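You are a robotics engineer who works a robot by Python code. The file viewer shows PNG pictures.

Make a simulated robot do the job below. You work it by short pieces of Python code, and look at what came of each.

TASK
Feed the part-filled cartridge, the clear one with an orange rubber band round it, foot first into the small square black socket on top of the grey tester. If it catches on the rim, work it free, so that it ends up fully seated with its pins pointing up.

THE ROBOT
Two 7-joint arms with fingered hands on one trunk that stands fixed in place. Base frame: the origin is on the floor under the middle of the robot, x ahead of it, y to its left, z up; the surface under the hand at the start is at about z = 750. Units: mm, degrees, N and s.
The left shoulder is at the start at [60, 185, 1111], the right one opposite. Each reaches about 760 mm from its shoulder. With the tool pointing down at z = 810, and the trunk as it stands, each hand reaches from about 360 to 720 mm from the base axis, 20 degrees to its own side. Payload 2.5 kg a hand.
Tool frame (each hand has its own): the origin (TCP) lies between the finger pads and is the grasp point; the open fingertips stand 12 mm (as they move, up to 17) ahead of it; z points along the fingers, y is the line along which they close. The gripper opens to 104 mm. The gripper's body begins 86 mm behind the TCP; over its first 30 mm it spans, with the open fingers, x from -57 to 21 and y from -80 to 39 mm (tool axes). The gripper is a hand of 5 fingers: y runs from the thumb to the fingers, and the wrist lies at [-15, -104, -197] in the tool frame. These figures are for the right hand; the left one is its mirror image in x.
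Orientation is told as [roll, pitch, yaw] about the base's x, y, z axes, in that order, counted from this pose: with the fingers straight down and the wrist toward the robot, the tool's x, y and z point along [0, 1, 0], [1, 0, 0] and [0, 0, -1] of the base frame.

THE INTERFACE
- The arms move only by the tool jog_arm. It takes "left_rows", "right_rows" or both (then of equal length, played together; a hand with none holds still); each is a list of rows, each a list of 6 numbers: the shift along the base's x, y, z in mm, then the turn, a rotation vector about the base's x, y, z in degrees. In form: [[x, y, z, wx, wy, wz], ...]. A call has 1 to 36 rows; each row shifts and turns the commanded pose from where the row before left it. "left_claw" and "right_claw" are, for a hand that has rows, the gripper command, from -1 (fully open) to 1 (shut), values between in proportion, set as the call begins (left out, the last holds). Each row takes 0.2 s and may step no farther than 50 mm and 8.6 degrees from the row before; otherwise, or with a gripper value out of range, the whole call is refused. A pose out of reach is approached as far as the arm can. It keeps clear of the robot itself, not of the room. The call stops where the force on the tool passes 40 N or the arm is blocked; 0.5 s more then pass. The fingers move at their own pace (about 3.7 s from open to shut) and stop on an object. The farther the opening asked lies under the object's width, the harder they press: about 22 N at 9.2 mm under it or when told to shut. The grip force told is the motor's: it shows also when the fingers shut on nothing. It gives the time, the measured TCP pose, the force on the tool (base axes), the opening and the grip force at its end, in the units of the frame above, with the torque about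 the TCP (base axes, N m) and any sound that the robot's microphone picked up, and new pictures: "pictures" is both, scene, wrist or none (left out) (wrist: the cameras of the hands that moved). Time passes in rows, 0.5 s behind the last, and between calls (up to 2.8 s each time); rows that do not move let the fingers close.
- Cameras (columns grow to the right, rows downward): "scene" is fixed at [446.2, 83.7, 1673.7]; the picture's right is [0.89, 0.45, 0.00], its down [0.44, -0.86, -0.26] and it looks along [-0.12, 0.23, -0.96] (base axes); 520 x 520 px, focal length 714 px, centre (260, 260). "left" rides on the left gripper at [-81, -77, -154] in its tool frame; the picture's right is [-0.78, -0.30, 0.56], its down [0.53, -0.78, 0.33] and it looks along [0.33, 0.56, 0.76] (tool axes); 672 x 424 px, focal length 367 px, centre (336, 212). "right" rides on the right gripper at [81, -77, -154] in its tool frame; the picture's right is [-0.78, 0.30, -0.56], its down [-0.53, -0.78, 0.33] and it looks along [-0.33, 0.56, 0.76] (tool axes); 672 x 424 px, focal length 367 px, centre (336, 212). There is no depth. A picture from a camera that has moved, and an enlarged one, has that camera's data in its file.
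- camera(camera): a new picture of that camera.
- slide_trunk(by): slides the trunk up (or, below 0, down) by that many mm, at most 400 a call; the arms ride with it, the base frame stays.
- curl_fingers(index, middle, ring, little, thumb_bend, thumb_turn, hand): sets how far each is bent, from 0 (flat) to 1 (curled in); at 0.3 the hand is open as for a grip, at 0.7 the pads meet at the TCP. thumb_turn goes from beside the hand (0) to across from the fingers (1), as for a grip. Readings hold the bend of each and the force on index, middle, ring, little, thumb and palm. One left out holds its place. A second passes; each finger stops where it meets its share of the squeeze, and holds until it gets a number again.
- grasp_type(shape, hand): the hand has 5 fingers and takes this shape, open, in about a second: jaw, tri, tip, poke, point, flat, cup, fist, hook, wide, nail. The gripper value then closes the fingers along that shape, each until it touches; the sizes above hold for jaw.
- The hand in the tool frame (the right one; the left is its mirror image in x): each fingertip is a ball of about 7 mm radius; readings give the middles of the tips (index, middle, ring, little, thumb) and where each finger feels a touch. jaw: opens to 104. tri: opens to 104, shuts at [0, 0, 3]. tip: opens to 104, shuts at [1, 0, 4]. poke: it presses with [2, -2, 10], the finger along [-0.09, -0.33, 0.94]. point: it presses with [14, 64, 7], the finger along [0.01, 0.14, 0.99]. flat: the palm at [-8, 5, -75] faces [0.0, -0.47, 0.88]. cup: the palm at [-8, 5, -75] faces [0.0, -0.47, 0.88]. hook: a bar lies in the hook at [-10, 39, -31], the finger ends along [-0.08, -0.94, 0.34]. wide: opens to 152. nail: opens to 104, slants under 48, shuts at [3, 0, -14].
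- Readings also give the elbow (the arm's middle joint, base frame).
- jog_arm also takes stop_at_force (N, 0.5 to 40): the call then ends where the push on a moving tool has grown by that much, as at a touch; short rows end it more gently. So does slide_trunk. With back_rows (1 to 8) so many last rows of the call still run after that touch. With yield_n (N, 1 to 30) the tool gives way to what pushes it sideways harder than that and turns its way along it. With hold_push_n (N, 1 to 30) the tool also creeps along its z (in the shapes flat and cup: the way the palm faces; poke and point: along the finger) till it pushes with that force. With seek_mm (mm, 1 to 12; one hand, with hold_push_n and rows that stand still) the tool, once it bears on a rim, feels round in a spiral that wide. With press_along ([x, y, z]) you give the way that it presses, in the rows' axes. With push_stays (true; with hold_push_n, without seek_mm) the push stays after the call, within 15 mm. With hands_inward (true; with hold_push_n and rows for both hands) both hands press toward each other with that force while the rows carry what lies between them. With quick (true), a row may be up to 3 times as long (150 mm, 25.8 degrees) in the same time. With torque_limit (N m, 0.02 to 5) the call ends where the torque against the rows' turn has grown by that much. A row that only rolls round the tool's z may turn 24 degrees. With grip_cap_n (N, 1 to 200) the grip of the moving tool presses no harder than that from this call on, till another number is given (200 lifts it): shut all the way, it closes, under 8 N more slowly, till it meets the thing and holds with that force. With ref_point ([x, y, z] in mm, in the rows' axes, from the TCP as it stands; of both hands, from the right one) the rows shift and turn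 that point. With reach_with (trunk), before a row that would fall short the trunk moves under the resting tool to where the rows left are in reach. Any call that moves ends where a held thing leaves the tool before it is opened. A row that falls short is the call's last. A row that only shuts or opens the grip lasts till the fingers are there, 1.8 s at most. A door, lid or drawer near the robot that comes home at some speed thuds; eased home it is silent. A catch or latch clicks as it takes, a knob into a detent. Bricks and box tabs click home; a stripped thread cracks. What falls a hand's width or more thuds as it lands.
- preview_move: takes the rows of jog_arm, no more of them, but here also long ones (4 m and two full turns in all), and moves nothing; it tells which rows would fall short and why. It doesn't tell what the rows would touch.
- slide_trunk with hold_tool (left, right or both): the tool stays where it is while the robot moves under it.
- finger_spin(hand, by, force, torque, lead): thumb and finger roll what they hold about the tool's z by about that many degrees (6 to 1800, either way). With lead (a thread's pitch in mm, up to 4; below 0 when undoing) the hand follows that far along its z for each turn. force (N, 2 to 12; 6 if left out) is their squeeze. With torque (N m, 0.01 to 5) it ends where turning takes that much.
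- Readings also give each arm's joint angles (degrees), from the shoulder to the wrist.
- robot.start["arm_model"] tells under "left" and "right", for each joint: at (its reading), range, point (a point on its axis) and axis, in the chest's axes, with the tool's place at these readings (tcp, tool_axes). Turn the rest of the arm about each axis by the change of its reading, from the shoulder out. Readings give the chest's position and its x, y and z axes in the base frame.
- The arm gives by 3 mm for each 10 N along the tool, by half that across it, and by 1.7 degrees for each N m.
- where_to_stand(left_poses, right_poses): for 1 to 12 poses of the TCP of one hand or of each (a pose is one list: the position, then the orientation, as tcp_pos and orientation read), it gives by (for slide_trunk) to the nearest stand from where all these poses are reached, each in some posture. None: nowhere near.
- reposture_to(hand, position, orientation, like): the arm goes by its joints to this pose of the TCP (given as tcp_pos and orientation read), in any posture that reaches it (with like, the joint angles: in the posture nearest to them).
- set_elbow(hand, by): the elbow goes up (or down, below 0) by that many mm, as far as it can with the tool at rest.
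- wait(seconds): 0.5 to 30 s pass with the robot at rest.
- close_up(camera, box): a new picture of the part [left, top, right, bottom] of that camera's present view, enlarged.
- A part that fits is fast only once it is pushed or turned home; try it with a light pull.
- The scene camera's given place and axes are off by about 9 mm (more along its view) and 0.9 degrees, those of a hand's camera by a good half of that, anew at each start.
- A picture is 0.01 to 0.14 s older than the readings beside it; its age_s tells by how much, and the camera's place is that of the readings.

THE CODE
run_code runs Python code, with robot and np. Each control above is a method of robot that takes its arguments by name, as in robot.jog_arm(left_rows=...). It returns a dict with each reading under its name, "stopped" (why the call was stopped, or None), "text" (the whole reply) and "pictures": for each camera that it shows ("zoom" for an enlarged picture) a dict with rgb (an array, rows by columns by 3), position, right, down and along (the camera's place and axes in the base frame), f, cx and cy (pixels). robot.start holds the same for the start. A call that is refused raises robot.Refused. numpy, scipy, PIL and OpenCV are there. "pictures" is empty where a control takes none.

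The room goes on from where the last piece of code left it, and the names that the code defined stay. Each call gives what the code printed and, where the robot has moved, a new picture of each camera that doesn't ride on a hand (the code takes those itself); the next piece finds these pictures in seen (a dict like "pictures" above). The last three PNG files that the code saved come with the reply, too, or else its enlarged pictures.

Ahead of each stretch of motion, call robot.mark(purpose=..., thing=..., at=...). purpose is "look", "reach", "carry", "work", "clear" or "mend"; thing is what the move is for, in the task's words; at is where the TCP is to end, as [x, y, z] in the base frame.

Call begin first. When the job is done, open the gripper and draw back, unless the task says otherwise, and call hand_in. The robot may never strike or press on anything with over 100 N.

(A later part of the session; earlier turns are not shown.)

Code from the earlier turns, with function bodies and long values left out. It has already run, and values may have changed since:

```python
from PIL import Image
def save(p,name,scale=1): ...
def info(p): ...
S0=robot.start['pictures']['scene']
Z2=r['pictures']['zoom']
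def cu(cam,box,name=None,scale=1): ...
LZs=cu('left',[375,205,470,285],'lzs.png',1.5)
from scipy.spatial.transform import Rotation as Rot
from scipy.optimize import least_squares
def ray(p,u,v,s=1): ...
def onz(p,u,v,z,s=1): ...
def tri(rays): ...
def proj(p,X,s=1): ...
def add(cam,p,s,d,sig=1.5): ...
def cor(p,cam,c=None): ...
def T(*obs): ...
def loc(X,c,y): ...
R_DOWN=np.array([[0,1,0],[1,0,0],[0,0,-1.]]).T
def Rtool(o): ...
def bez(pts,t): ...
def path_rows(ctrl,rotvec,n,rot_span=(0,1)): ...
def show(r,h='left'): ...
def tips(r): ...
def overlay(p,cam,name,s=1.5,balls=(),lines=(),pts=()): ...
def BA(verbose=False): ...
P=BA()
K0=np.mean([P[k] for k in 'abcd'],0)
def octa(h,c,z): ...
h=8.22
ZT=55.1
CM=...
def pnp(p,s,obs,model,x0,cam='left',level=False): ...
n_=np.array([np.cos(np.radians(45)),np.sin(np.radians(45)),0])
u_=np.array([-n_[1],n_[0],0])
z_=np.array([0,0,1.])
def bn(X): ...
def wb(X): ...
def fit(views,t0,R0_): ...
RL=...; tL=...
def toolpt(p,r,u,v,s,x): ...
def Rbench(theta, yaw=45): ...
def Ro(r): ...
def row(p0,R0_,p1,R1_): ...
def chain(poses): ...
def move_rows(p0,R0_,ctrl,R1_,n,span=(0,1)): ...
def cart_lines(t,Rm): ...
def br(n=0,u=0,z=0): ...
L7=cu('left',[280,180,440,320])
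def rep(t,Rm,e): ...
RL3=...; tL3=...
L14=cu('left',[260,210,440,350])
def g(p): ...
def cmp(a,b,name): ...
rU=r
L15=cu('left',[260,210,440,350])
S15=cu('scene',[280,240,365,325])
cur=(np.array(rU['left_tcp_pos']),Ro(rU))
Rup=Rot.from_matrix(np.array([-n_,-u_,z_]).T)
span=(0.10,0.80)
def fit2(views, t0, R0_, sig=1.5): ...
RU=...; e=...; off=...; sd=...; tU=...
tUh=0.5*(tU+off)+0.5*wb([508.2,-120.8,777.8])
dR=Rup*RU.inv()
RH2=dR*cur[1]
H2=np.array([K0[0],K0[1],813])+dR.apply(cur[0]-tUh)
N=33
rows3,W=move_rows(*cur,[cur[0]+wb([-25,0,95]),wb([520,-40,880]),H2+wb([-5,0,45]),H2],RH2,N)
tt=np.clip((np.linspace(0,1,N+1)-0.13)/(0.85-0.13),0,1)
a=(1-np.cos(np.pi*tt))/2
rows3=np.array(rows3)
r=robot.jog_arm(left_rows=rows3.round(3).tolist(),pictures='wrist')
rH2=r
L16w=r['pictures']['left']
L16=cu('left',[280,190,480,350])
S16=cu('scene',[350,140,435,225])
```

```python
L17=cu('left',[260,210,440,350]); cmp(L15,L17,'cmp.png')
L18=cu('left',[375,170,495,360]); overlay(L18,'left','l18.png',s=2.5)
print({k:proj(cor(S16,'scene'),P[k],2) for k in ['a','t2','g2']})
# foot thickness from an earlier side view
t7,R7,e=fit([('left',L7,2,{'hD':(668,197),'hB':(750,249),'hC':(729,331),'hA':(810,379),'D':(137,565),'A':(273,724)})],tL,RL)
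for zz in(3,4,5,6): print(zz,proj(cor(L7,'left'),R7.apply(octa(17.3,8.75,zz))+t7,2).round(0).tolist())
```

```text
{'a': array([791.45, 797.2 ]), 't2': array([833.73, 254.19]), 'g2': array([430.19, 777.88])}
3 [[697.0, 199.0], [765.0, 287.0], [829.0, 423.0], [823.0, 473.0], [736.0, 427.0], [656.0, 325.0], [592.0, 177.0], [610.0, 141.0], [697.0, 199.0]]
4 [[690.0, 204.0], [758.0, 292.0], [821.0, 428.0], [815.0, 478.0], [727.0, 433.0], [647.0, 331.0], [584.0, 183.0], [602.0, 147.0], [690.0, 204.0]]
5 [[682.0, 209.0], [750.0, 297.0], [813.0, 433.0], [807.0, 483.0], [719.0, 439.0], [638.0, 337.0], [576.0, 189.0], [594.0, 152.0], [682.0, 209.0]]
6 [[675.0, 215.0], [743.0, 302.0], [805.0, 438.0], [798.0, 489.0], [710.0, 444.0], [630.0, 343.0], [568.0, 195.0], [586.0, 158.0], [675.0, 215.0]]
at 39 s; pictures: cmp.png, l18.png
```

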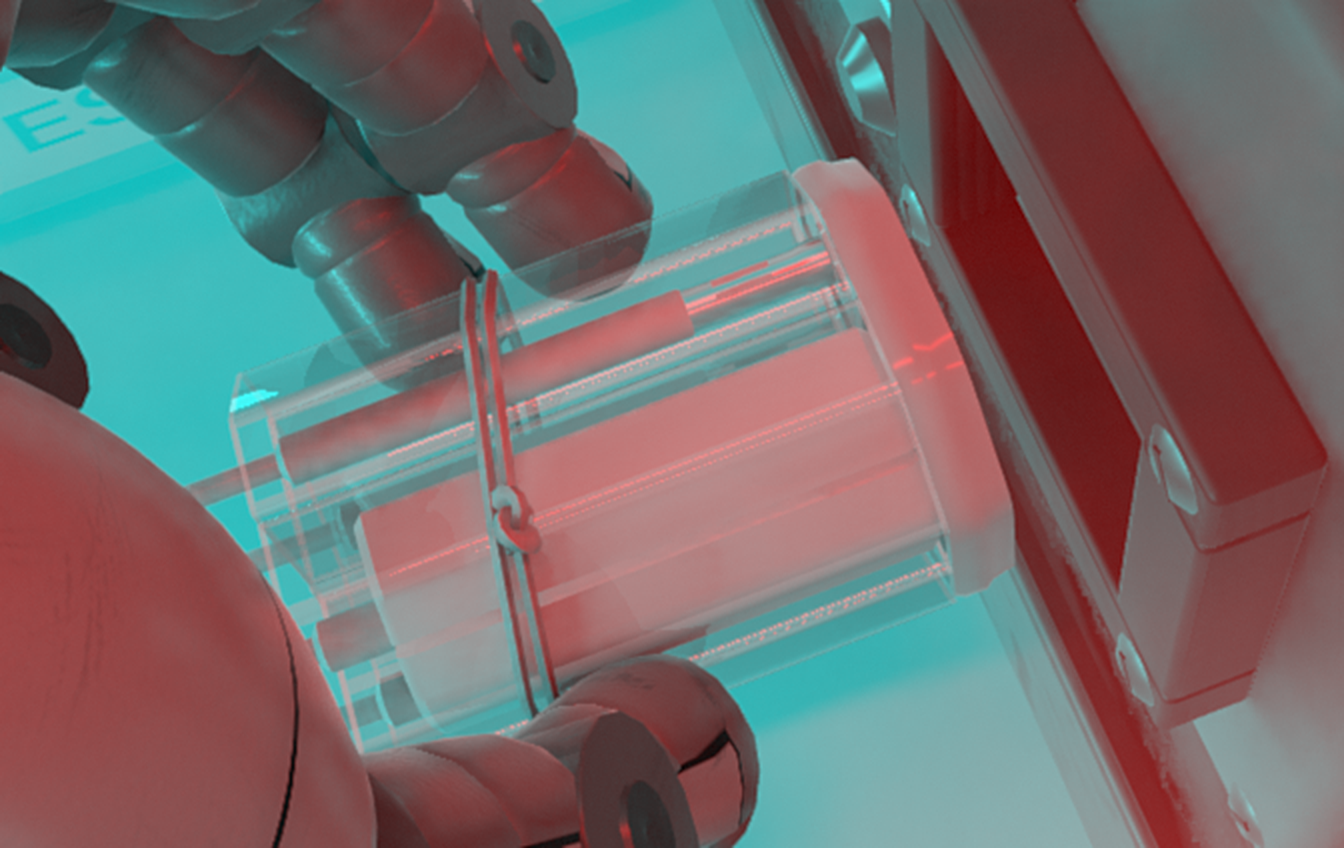

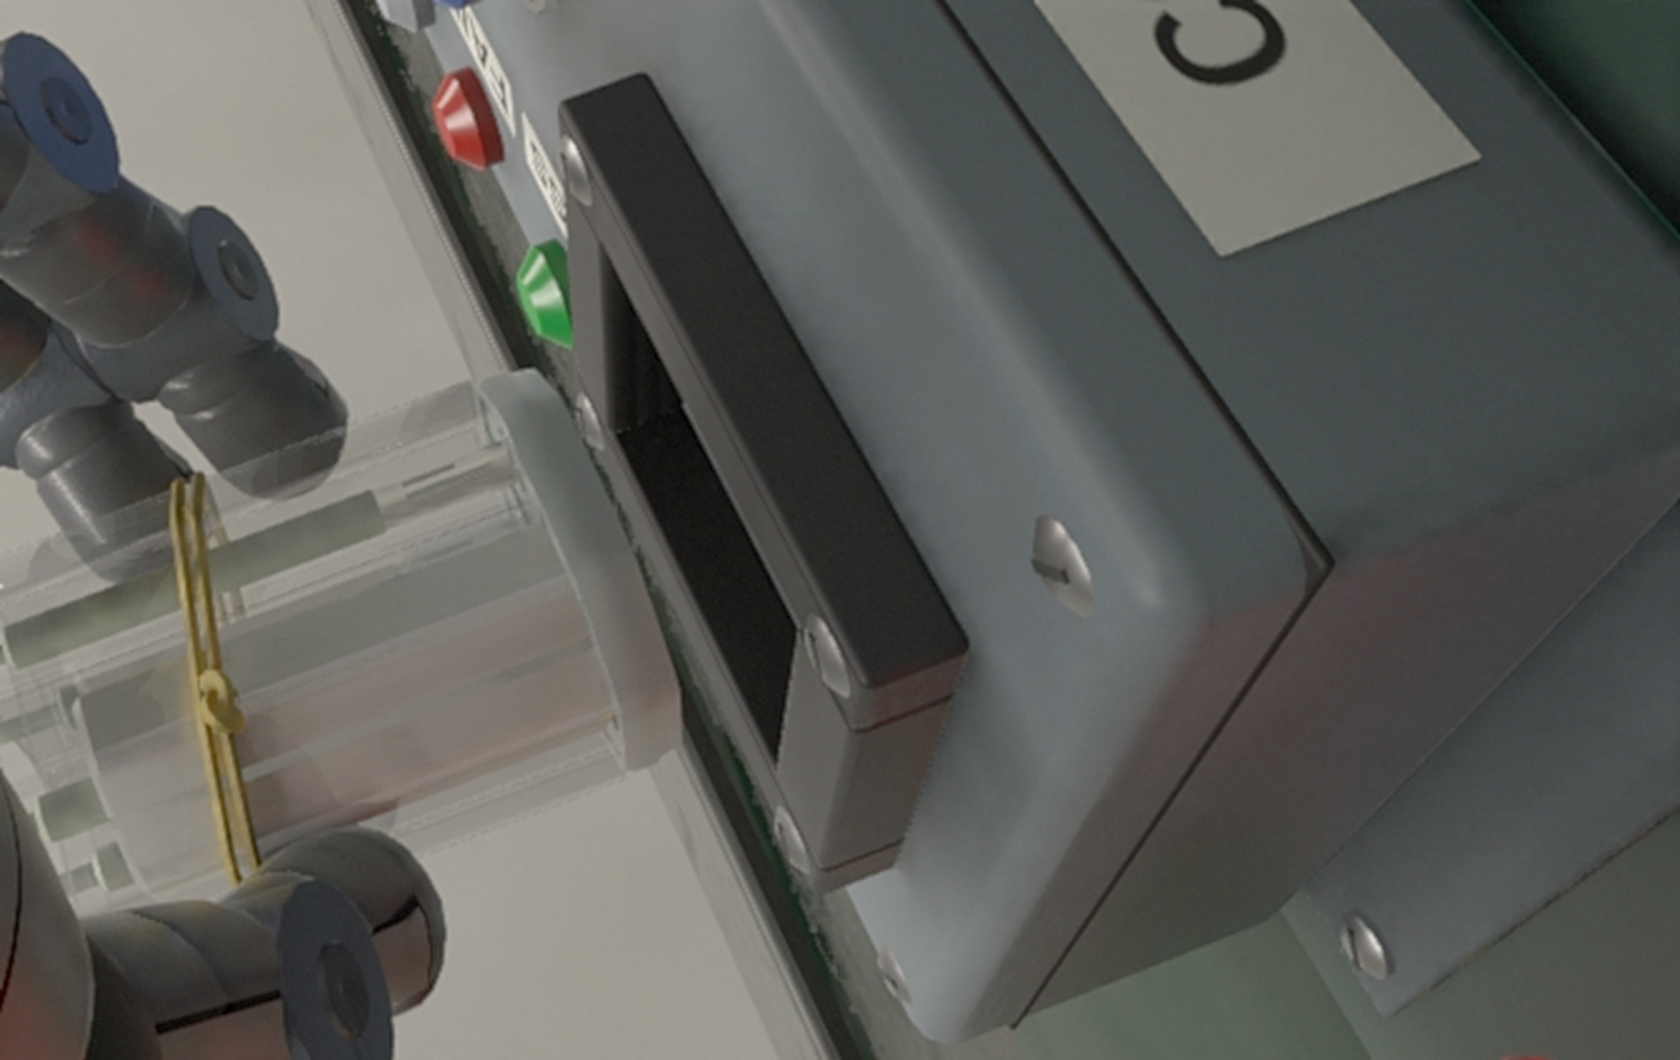

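```python
CM.update({'e1':(8.75,17.3,6),'e5':(-8.75,-17.3,6),'ctr':(0,0,ZT),'bB':(h,h,6.5)})
def fit3(views,land,t0,R0_,sig=2.0):
    c0=np.array(K0)
    def W_(X,x): return Rot.from_rotvec(np.radians(x[9:12])).apply(X-c0)+c0+x[6:9]
    def res(x):
        Rm=Rot.from_rotvec(np.radians(x[3:6]))*R0_; r=[]
        for c,p,s,obs in views:
            ks=list(obs); X=Rm.apply(np.array([CM[k] for k in ks],float))+x[:3]
            r+=list((proj(cor(p,c),W_(X,x) if c=='left' else X,s)-np.array([obs[k] for k in ks])).ravel()/sig)
        for p,s,obs in land:
            ks=list(obs); r+=list((proj(cor(p,'left'),W_(np.array([P[k] for k in ks]),x),s)-np.array([obs[k] for k in ks])).ravel()/sig)
        return np.r_[r,x[6:9]/3,x[9:]/0.4]
    sol=least_squares(res,np.r_[t0,np.zeros(9)]); sd=np.sqrt(np.diag(np.linalg.inv(sol.jac.T@sol.jac))); x=sol.x
    print('foot - socket centre (n,u), z',bn(x[:3]-[K0[0],K0[1],0]),'rot',bn(x[3:6]),'cam off',bn(x[6:9]),bn(x[9:]),'rms',np.sqrt(np.mean(sol.fun**2)).round(2)); print(' sd',sd[:6]); print(' res',sol.fun.round(1))
    return x[:3],Rot.from_rotvec(np.radians(x[3:6]))*R0_,(lambda X:W_(np.array(X),x))
inhand={'o1':(241,374),'o0':(232,424),'s0':(258,518),'o7':(301,613),'o6':(360,748),'e1':(785,173),'e5':(958,602)}
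tH,RH,Wf=fit3([('scene',S16,2,{'C':(680,256),'A':(745,407),'D':(524,308),'B':(588,459),'o3':(795,441),'o4':(727,297),'o5':(612,243),'o2':(740,556),'o1':(583,607),'o6':(455,294),'ctr':(599,425),'bB':(457,712)}),('left',L17,2,inhand)],
  [(L18,2.5,{'b':(576,171),'a':(591,421),'c':(827,656),'d':(792,841),'t1':(1063,566),'t2':(892,979)})],[K0[0],K0[1],811],Rup)
def sq(hw,z): return wb(np.array([[hw,hw,0],[-hw,hw,0],[-hw,-hw,0],[hw,-hw,0],[hw,hw,0]]))+[K0[0],K0[1],z]
overlay(L16,'left','l16.png',s=2,lines=[Wf(l) for l in cart_lines(tH,RH)+[sq(19.2,801.7),sq(29.2,801.7),sq(29.2,792.7)]])
overlay(Z2,'scene','z2.png',s=2,lines=[sq(19.2,801.7),sq(19.2,792.7)])
overlay(LZs,'left','lzs.png',s=2,lines=[sq(19.2,801.7),sq(19.2,792.7)])
```

```text
foot - socket centre (n,u), z [ -1.09   0.14 810.93] rot [-0.61  1.24  0.89] cam off [ 1.77 -0.71  2.7 ] [ 0.56 -0.03  0.01] rms 2.13
 sd [0.18 0.14 0.14 0.14 0.17 0.2 ]
 res [-0.3  0.   0.2 -1.  -0.7 -0.2 -0.  -1.  -0.3  4.4 -0.8 -1.4  0.2  1.   4.  -1.4  0.2  0.5 -3.   2.3 -0.5  0.2  1.4 -4.6  3.5 -0.8  4.3 -2.1  4.1 -0.5 -3.9
  3.5 -4.3  4.8 -1.3 -3.8 -2.1 -2.9  0.9  0.2 -0.2  0.8  0.   1.9 -0.5  2.3  0.  -2.  -0.3 -1.6  0.6  0.2  0.9  1.   0.9  0. ]
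at 39 s; pictures: l16.png, z2.png, lzs.png
```

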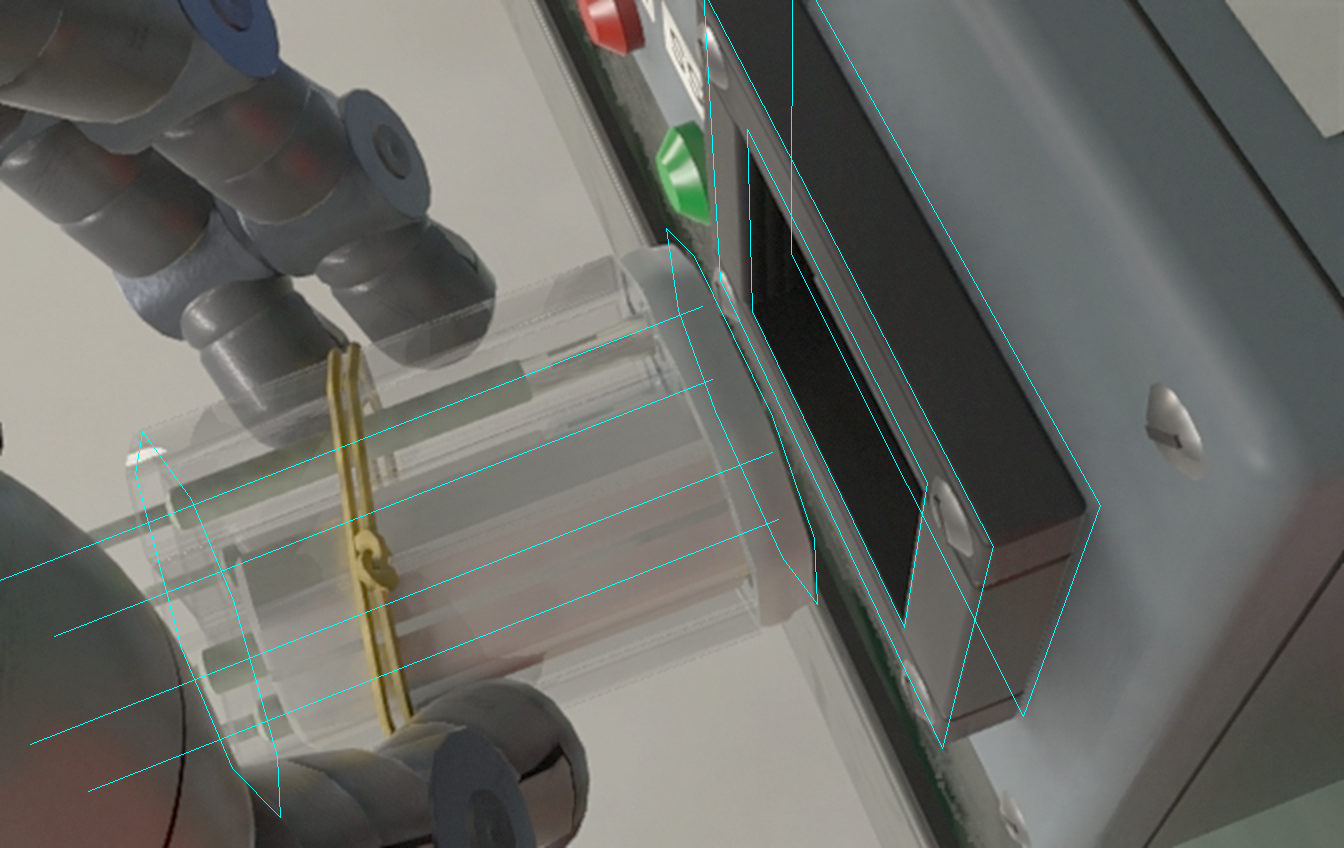

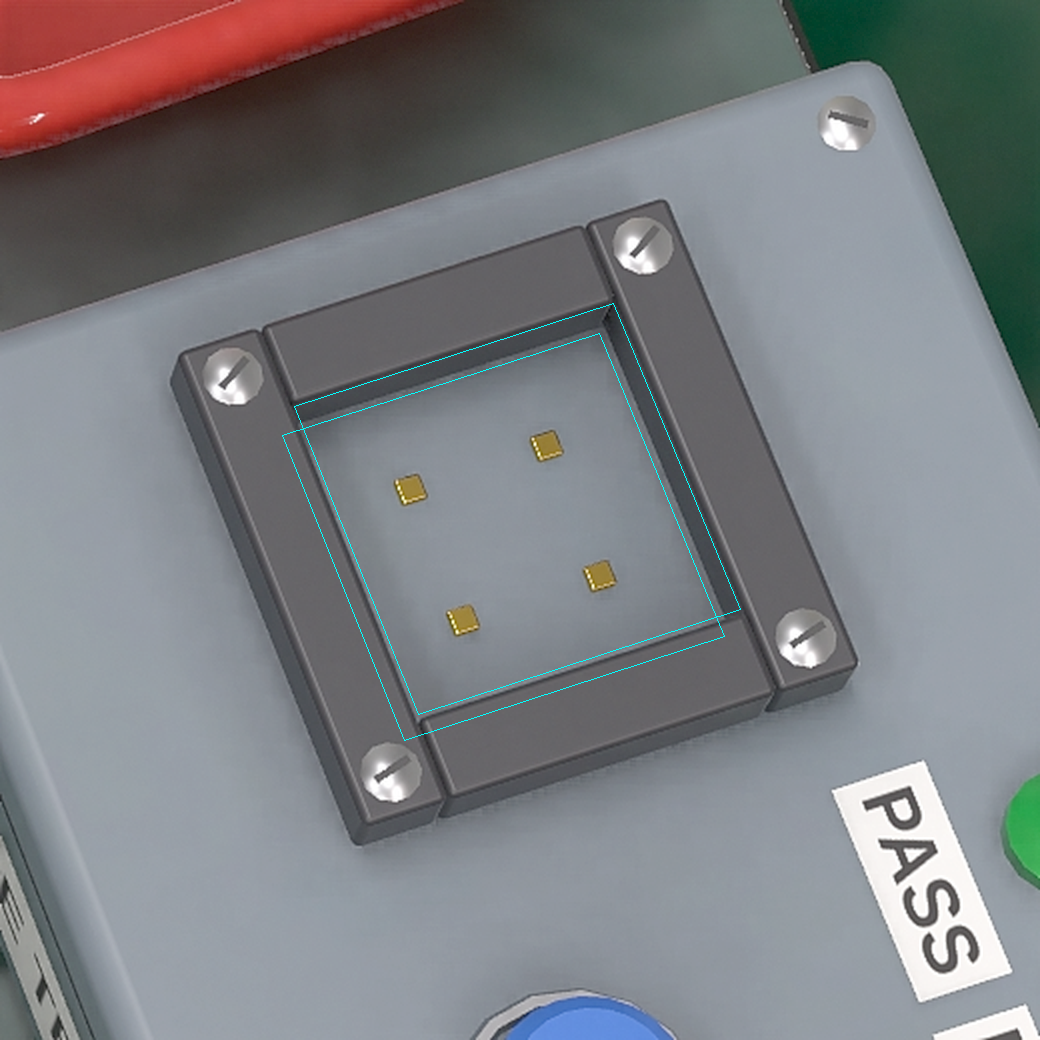

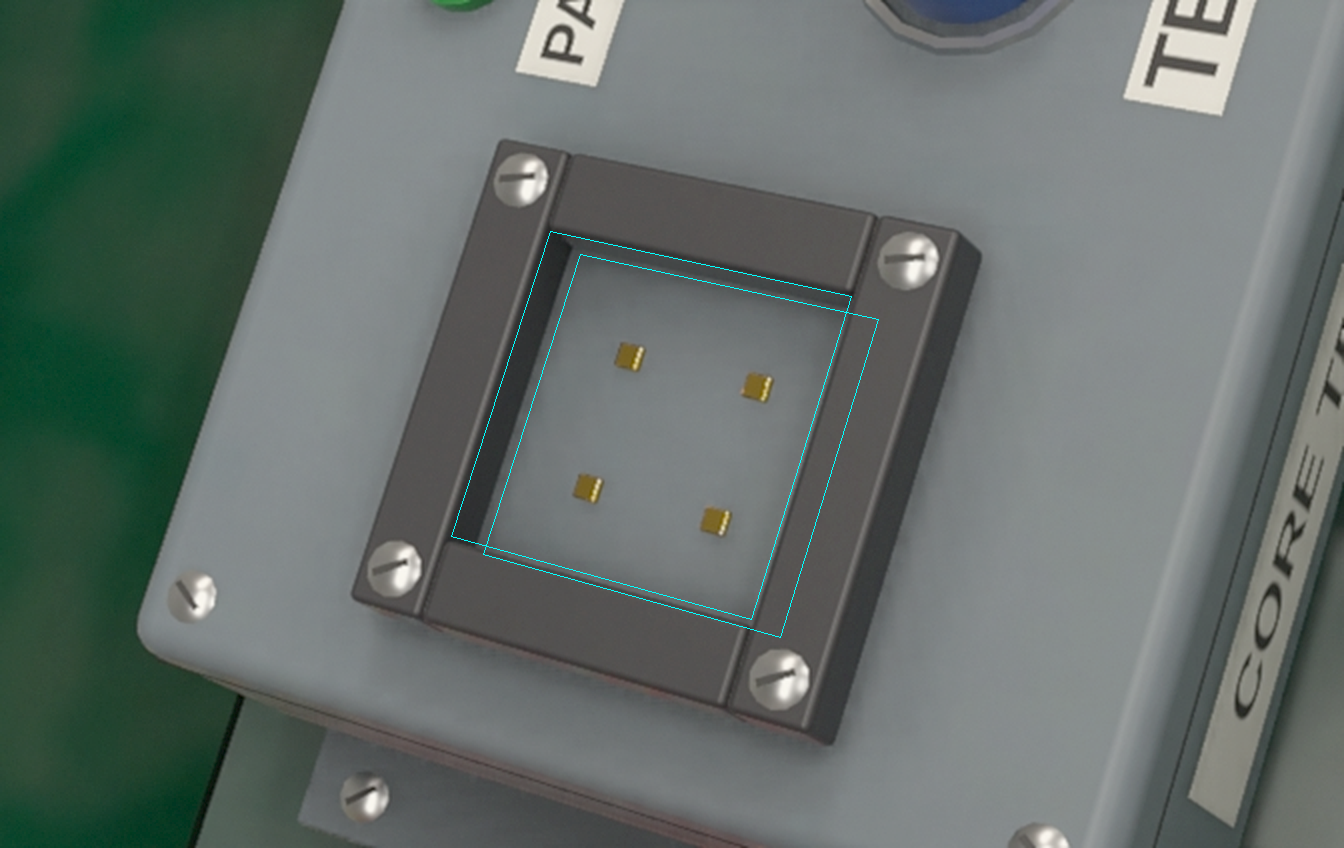

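```python
ZT=56.0
for k in list(CM):
    if abs(CM[k][2]-55.1)<1e-6: CM[k]=(CM[k][0],CM[k][1],ZT)
tH,RH,Wf=fit3([('scene',S16,2,{'C':(680,256),'A':(745,407),'D':(524,308),'B':(588,459),'o3':(795,441),'o4':(727,297),'o5':(612,243),'o2':(740,556),'o1':(583,607),'o6':(455,294),'ctr':(599,425),'bB':(457,712)}),('left',L17,2,inhand)],
  [(L18,2.5,{'b':(576,171),'a':(591,421),'c':(827,656),'d':(792,841),'t1':(1063,566),'t2':(892,979)})],[K0[0],K0[1],811],Rup)
pH=np.array(rH2['left_tcp_pos']); ref=Wf(tH)-pH
d=np.array([K0[0],K0[1],tH[2]])-tH; rv=np.degrees((Rup*RH.inv()).as_rotvec()); print(bn(ref),bn(d),bn(rv))
assert np.linalg.norm(d)<2.5 and np.linalg.norm(rv)<3
dz=np.array([1.0,1.8,2.0,1.8,1.6,1.6,1.6,1.6,1.4,1.2,1.0,0.9,0.8,0.7]); w=np.r_[0.3,0.4,0.3,np.zeros(len(dz)-3)]
rows=[np.r_[d*wi+[0,0,-zi],rv*wi].round(3).tolist() for zi,wi in zip(dz,w)]
robot.mark(purpose='work',thing='feed the cartridge foot first into the square black socket',at=(pH+d+[0,0,-17.3]).round(1).tolist())
r=robot.jog_arm(left_rows=rows,ref_point=ref.round(2).tolist(),stop_at_force=5.0,pictures='wrist'); show(r); rI=r
L19=cu('left',[260,210,440,350]); cmp(L15,L19,'cmp.png')
L20=cu('left',[300,170,480,360]); overlay(L20,'left','l20.png',s=2.5)
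S20=cu('scene',[350,140,435,225]); overlay(S20,'scene','s20.png',s=2,lines=cart_lines(np.array([K0[0],K0[1],793.3]),Rup))
```

```text
foot - socket centre (n,u), z [ -1.01  -0.   810.67] rot [-0.67  1.07  0.76] cam off [ 3.02 -1.13  2.42] [ 0.54 -0.17  0.04] rms 2.14
 sd [0.18 0.14 0.14 0.14 0.17 0.2 ]
 res [-0.9  1.1 -0.6  0.1 -1.4  0.8 -0.9  0.   0.3  3.7 -0.1 -2.1  0.9  0.1  4.5 -2.1  0.4 -0.2 -2.5  1.4 -0.1 -0.6  1.6 -3.7  2.6 -0.1  3.8 -1.4  3.5 -0.1 -4.5
  3.5 -5.2  4.4  1.1 -3.9 -0.5 -4.6  1.9  1.8  0.1  1.6  0.2  1.5 -0.7  1.8 -0.5 -2.2 -1.1 -2.2  1.   0.4  0.8  1.3  0.7  0.1]
[  6.43  -2.43 -33.41] [1.01 0.   0.  ] [ 0.67 -1.07 -0.76]
stopped: None t 42.7
  left_tcp_pos [452.3, 436.7, 828.7]
  left_orientation [64.7, 1.4, -45.8]
  left_force [0.2, 0.1, 5.1]
  left_torque [-0.01, -0.06, 0.01]
  left_grip_width 31.0
  left_grip_force 12.2
  left_shape tri
  left_bend [0.58, 0.59, 1.0, 1.0, 0.59, 1.0]
  left_finger forces [5.4, 5.1, 0.0, 0.0, 10.8, 0.2]
  left_fingertips [[-9.4, 22.1, 4.0], [9.0, 22.5, 2.9], [24.8, -4.3, -64.4], [36.8, -5.7, -70.8], [1.1, -22.4, 3.4]]
  left_touch [[-8.3, 18.1, 4.2], [9.8, 17.5, 3.4], None, None, [0.1, -18.1, 3.1]]
  left_joint angles [-19.2, 91.5, -24.4, 109.7, -45.0, -32.8, 59.8]
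  left_elbow [75.6, 456.1, 1102.5]
  left joints allow a turn about the tool's z of [70.0, -280.0]
  chest position [-0.7, 0.3, 1110.3]
at 43 s; pictures: scene, cmp.png, l20.png, s20.png
```

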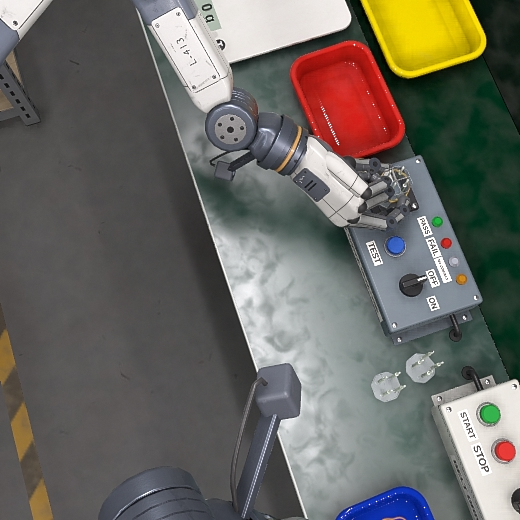

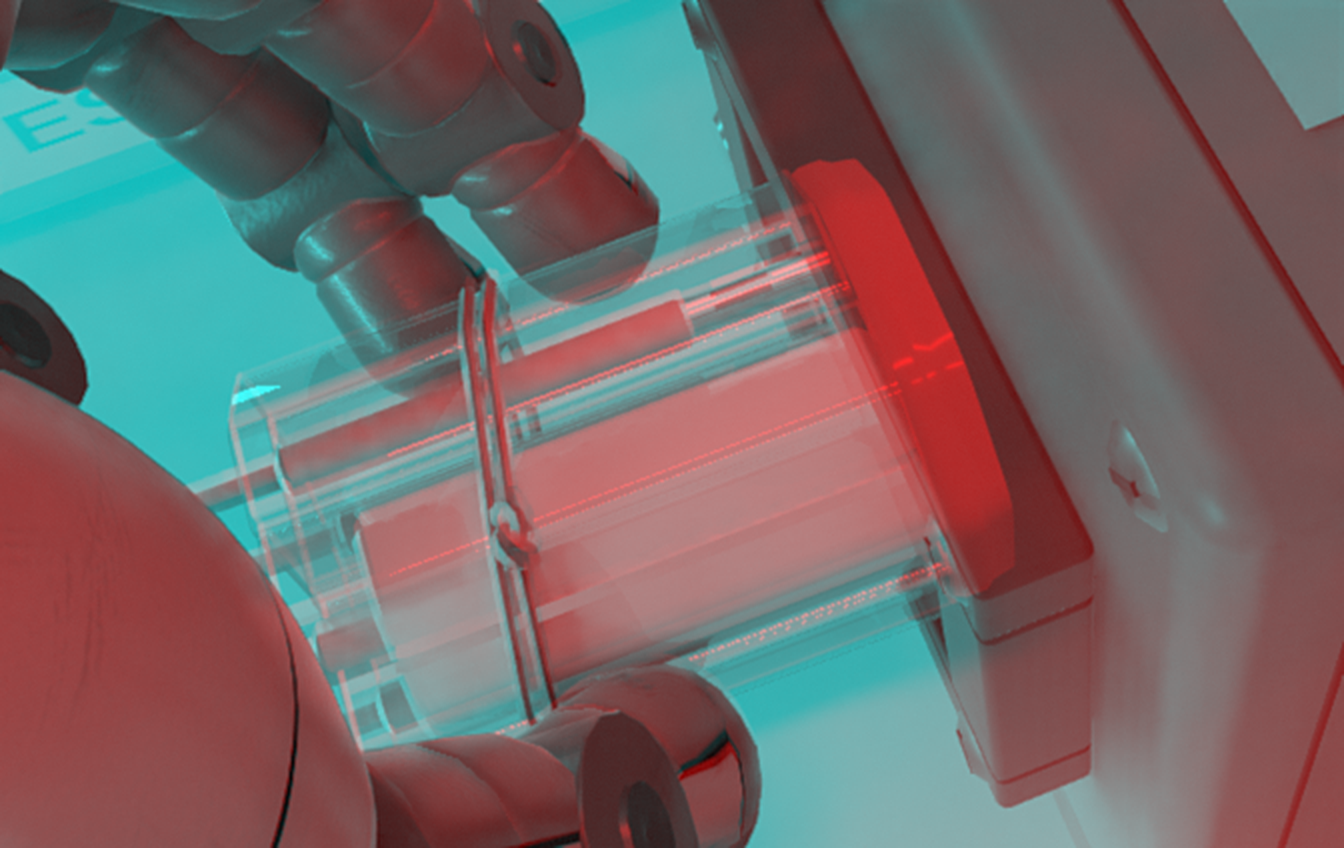

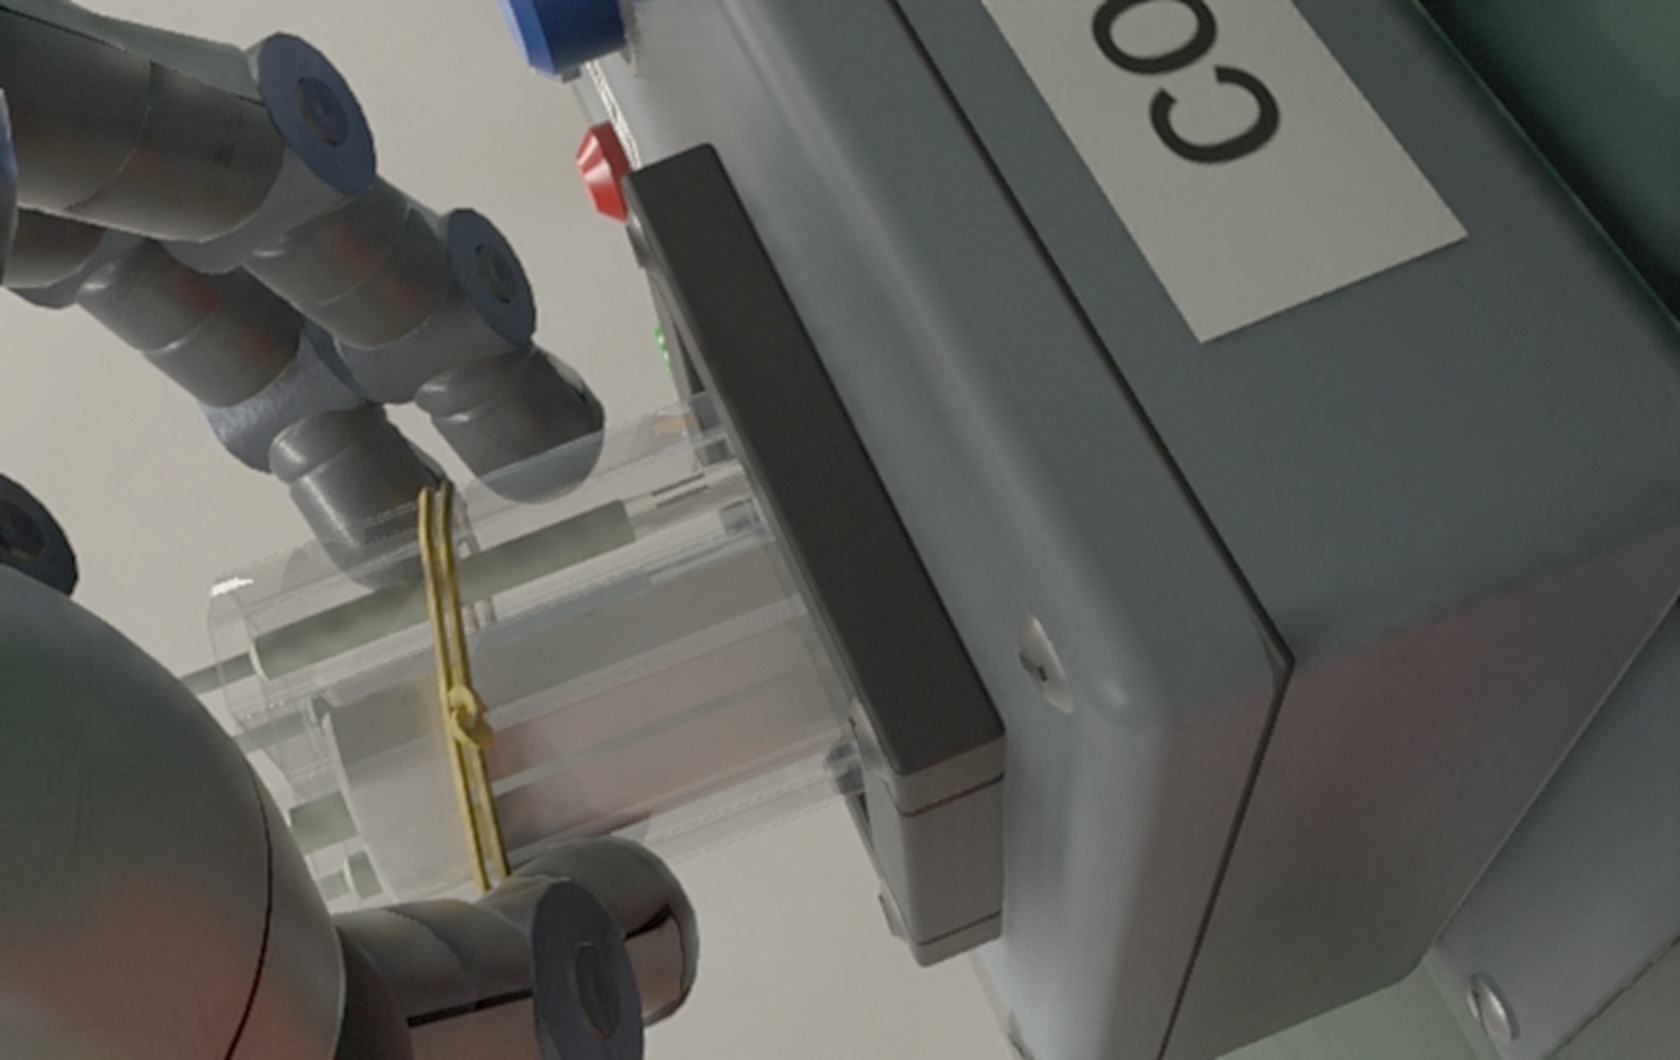

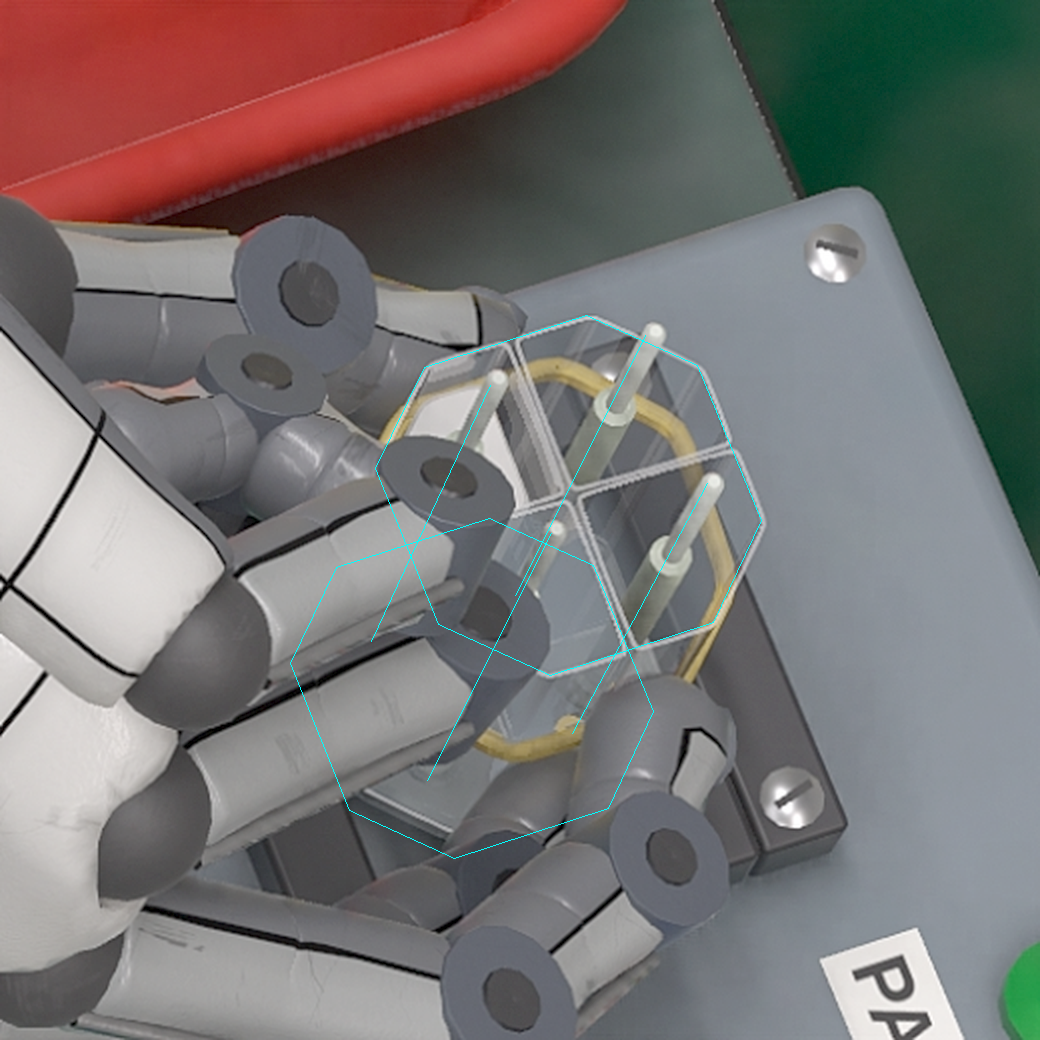

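```python
pI=np.array(rI['left_tcp_pos']); END=pI+wb([-115,0,85])
robot.mark(purpose='clear',thing='part-filled cartridge seated in the socket',at=END.round(1).tolist())
r=robot.jog_arm(left_rows=[br(z=0.6),br(z=0.4),br()],left_claw=-0.1); show(r)
assert r['left_grip_width']>50 and max(r['left_finger forces'])<0.6
rows,W=path_rows([pI,pI+wb([-55,0,20]),END],[0,0,0],11)
r=robot.jog_arm(left_rows=rows,pictures='wrist'); show(r); rE=r
u,v=proj(cor(r['pictures']['left'],'left'),[K0[0],K0[1],825]); print(u,v)
L21=cu('left',[int(u-85),int(v-70),int(u+85),int(v+70)]); overlay(L21,'left','l21.png',s=2)
S21=cu('scene',[350,145,435,230]); overlay(S21,'scene','s21.png',s=2,lines=cart_lines(np.array([K0[0],K0[1],793.3]),Rup))
SE=robot.camera(camera='scene')['pictures']['scene']
Image.fromarray(np.concatenate([S0['rgb'],SE['rgb']],1).astype(np.uint8)).resize((1560,780),Image.LANCZOS).save('ba.png')
```

```text
stopped: None t 44.7
  left_tcp_pos [452.1, 435.1, 829.1]
  left_orientation [64.4, 1.5, -45.8]
  left_force [0.6, 0.1, 0.0]
  left_torque [0.0, -0.01, 0.03]
  left_grip_width 57.2
  left_grip_force 0.0
  left_shape tri
  left_bend [0.48, 0.48, 0.95, 0.96, 0.48, 1.0]
  left_finger forces [0.0, 0.0, 0.0, 0.0, 0.0, 0.1]
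  left_fingertips [[-8.7, 34.2, 4.6], [8.3, 34.7, 3.4], [25.5, -7.0, -56.4], [36.9, -8.0, -62.3], [1.6, -37.4, 2.8]]
  left_joint angles [-19.1, 91.7, -24.4, 109.7, -44.3, -32.5, 59.5]
  left_elbow [77.8, 454.1, 1106.6]
  left joints allow a turn about the tool's z of [70.0, -280.0]
  chest position [-0.4, 0.6, 1110.2]
stopped: None t 47.0
  left_tcp_pos [375.2, 358.5, 909.8]
  left_orientation [64.4, 1.5, -45.8]
  left_force [-0.8, 0.4, -0.3]
  left_torque [0.01, 0.03, -0.01]
  left_grip_width 57.2
  left_grip_force 0.0
  left_shape tri
  left_bend [0.48, 0.48, 0.95, 0.96, 0.48, 1.0]
  left_finger forces [0.1, 0.0, 0.0, 0.0, 0.1, 0.0]
  left_fingertips [[-8.7, 34.2, 4.6], [8.3, 34.7, 3.4], [25.3, -6.9, -54.8], [36.1, -8.1, -62.3], [1.6, -37.4, 2.8]]
  left_joint angles [-11.8, 120.8, -42.6, 144.0, -38.3, -59.3, 68.2]
  left_elbow [99.3, 424.1, 1231.1]
  left hand out of reach, approached as far as the arm can row 10 (row 10: joint 4 at its end (1 is at the shoulder); short by 4.0 mm and 0.0 degrees)
  left joints allow a turn about the tool's z of [50.0, -230.0]
  chest position [-0.4, 0.5, 1110.2]
463.5038321587841 303.3096705323427
at 47 s; pictures: scene, l21.png, s21.png, ba.png
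```

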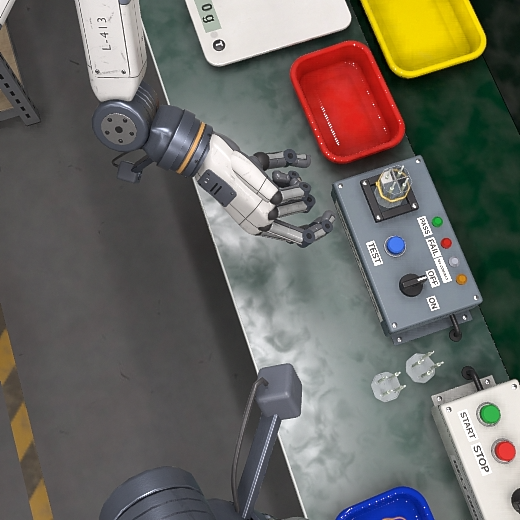

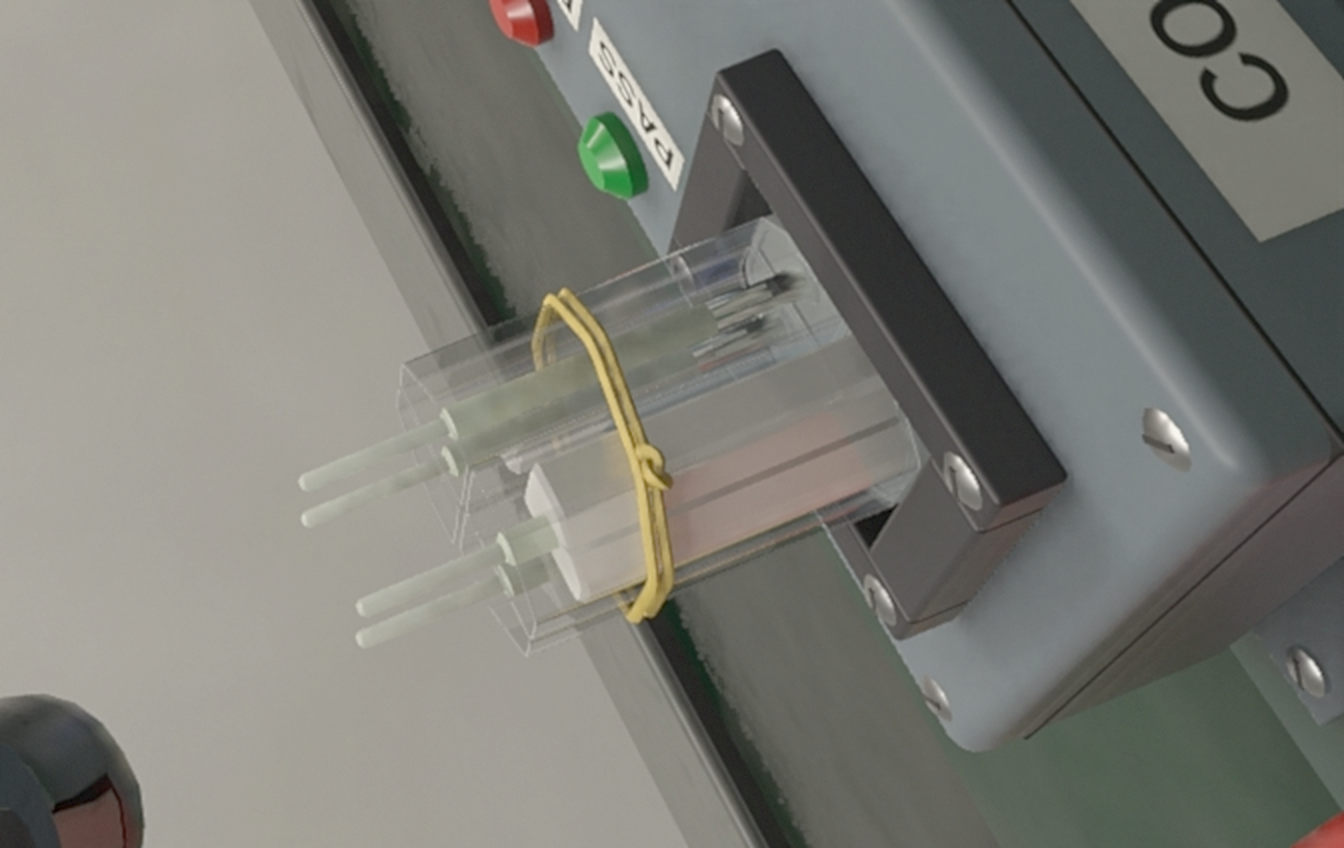

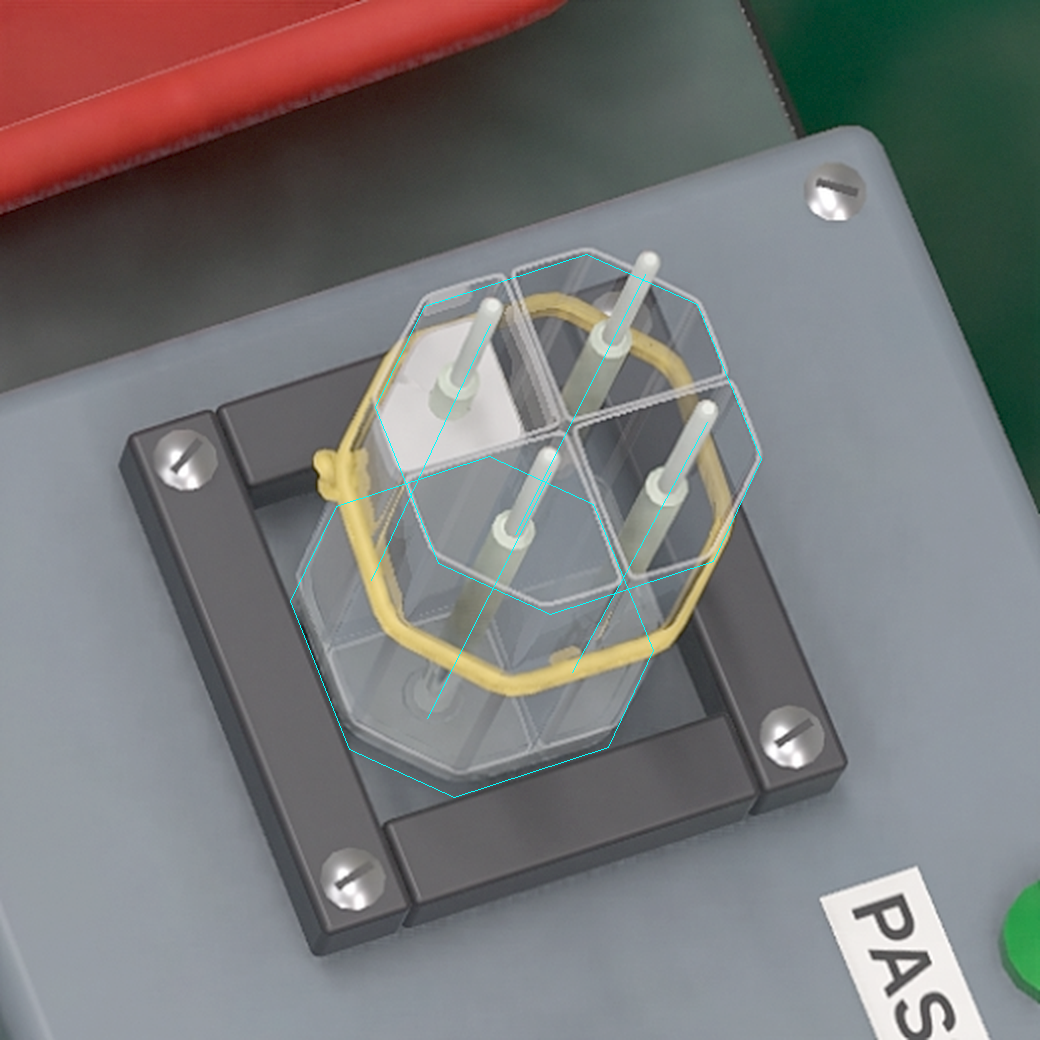

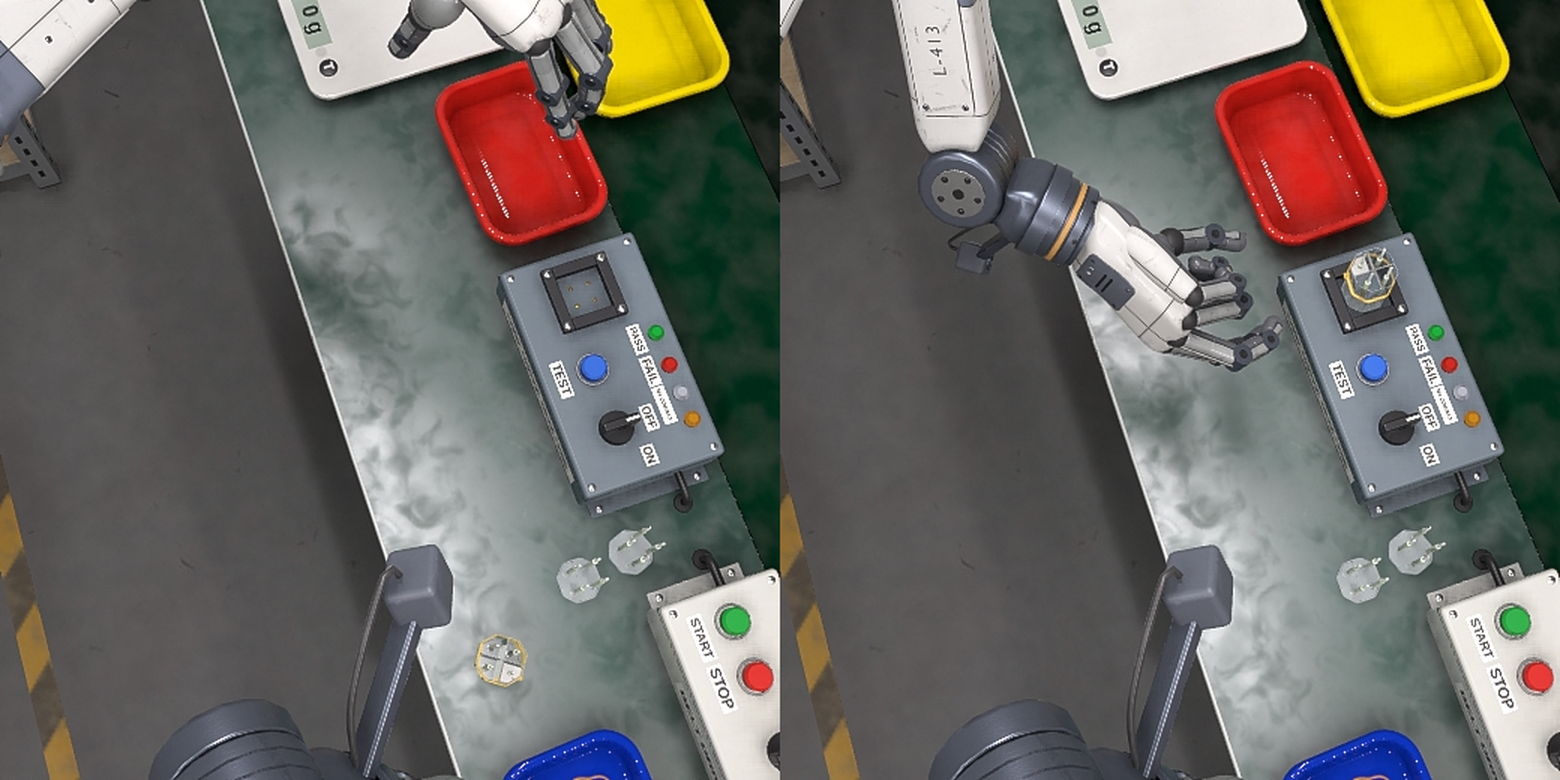

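```python
_=fit3([('scene',S21,2,{'C':(648,264),'A':(707,412),'D':(491,310),'B':(549,459),'ctr':(567,426),'bB':(432,693)}),('left',L21,2,{'B':(311,481),'A':(313,518),'D':(368,605),'C':(367,636)})],
  [(L21,2,{'b':(728,120),'c':(963,480),'d':(880,600),'t1':(1166,438),'t2':(936,700)})],[K0[0],K0[1],793.3],Rup)
print('socket floor contacts z',P['g1'][2])
```

```text
foot - socket centre (n,u), z [ -0.84  -0.05 795.04] rot [-0.51  0.56 -1.27] cam off [ 2.24 -1.29  3.13] [0.27 0.04 0.04] rms 0.57
 sd [0.24 0.28 0.31 0.22 0.21 0.44]
 res [-0.1  0.2 -0.2  0.5  0.1  0.1  0.1  0.2  0.2 -1.   0.   0.1 -0.7 -0.3 -0.2 -0.4  0.1  0.1  0.7  0.6  0.4 -0.2 -0.4  1.3  0.1  1.1  0.2 -1.1 -0.1 -1.3  0.8
  0.2  1.   0.4  0.5  0.1]
socket floor contacts z 793.6648448746158
at 47 s; pictures: none, as the robot has not moved
```

Request:
hand_in()

```text
Handed in.
```

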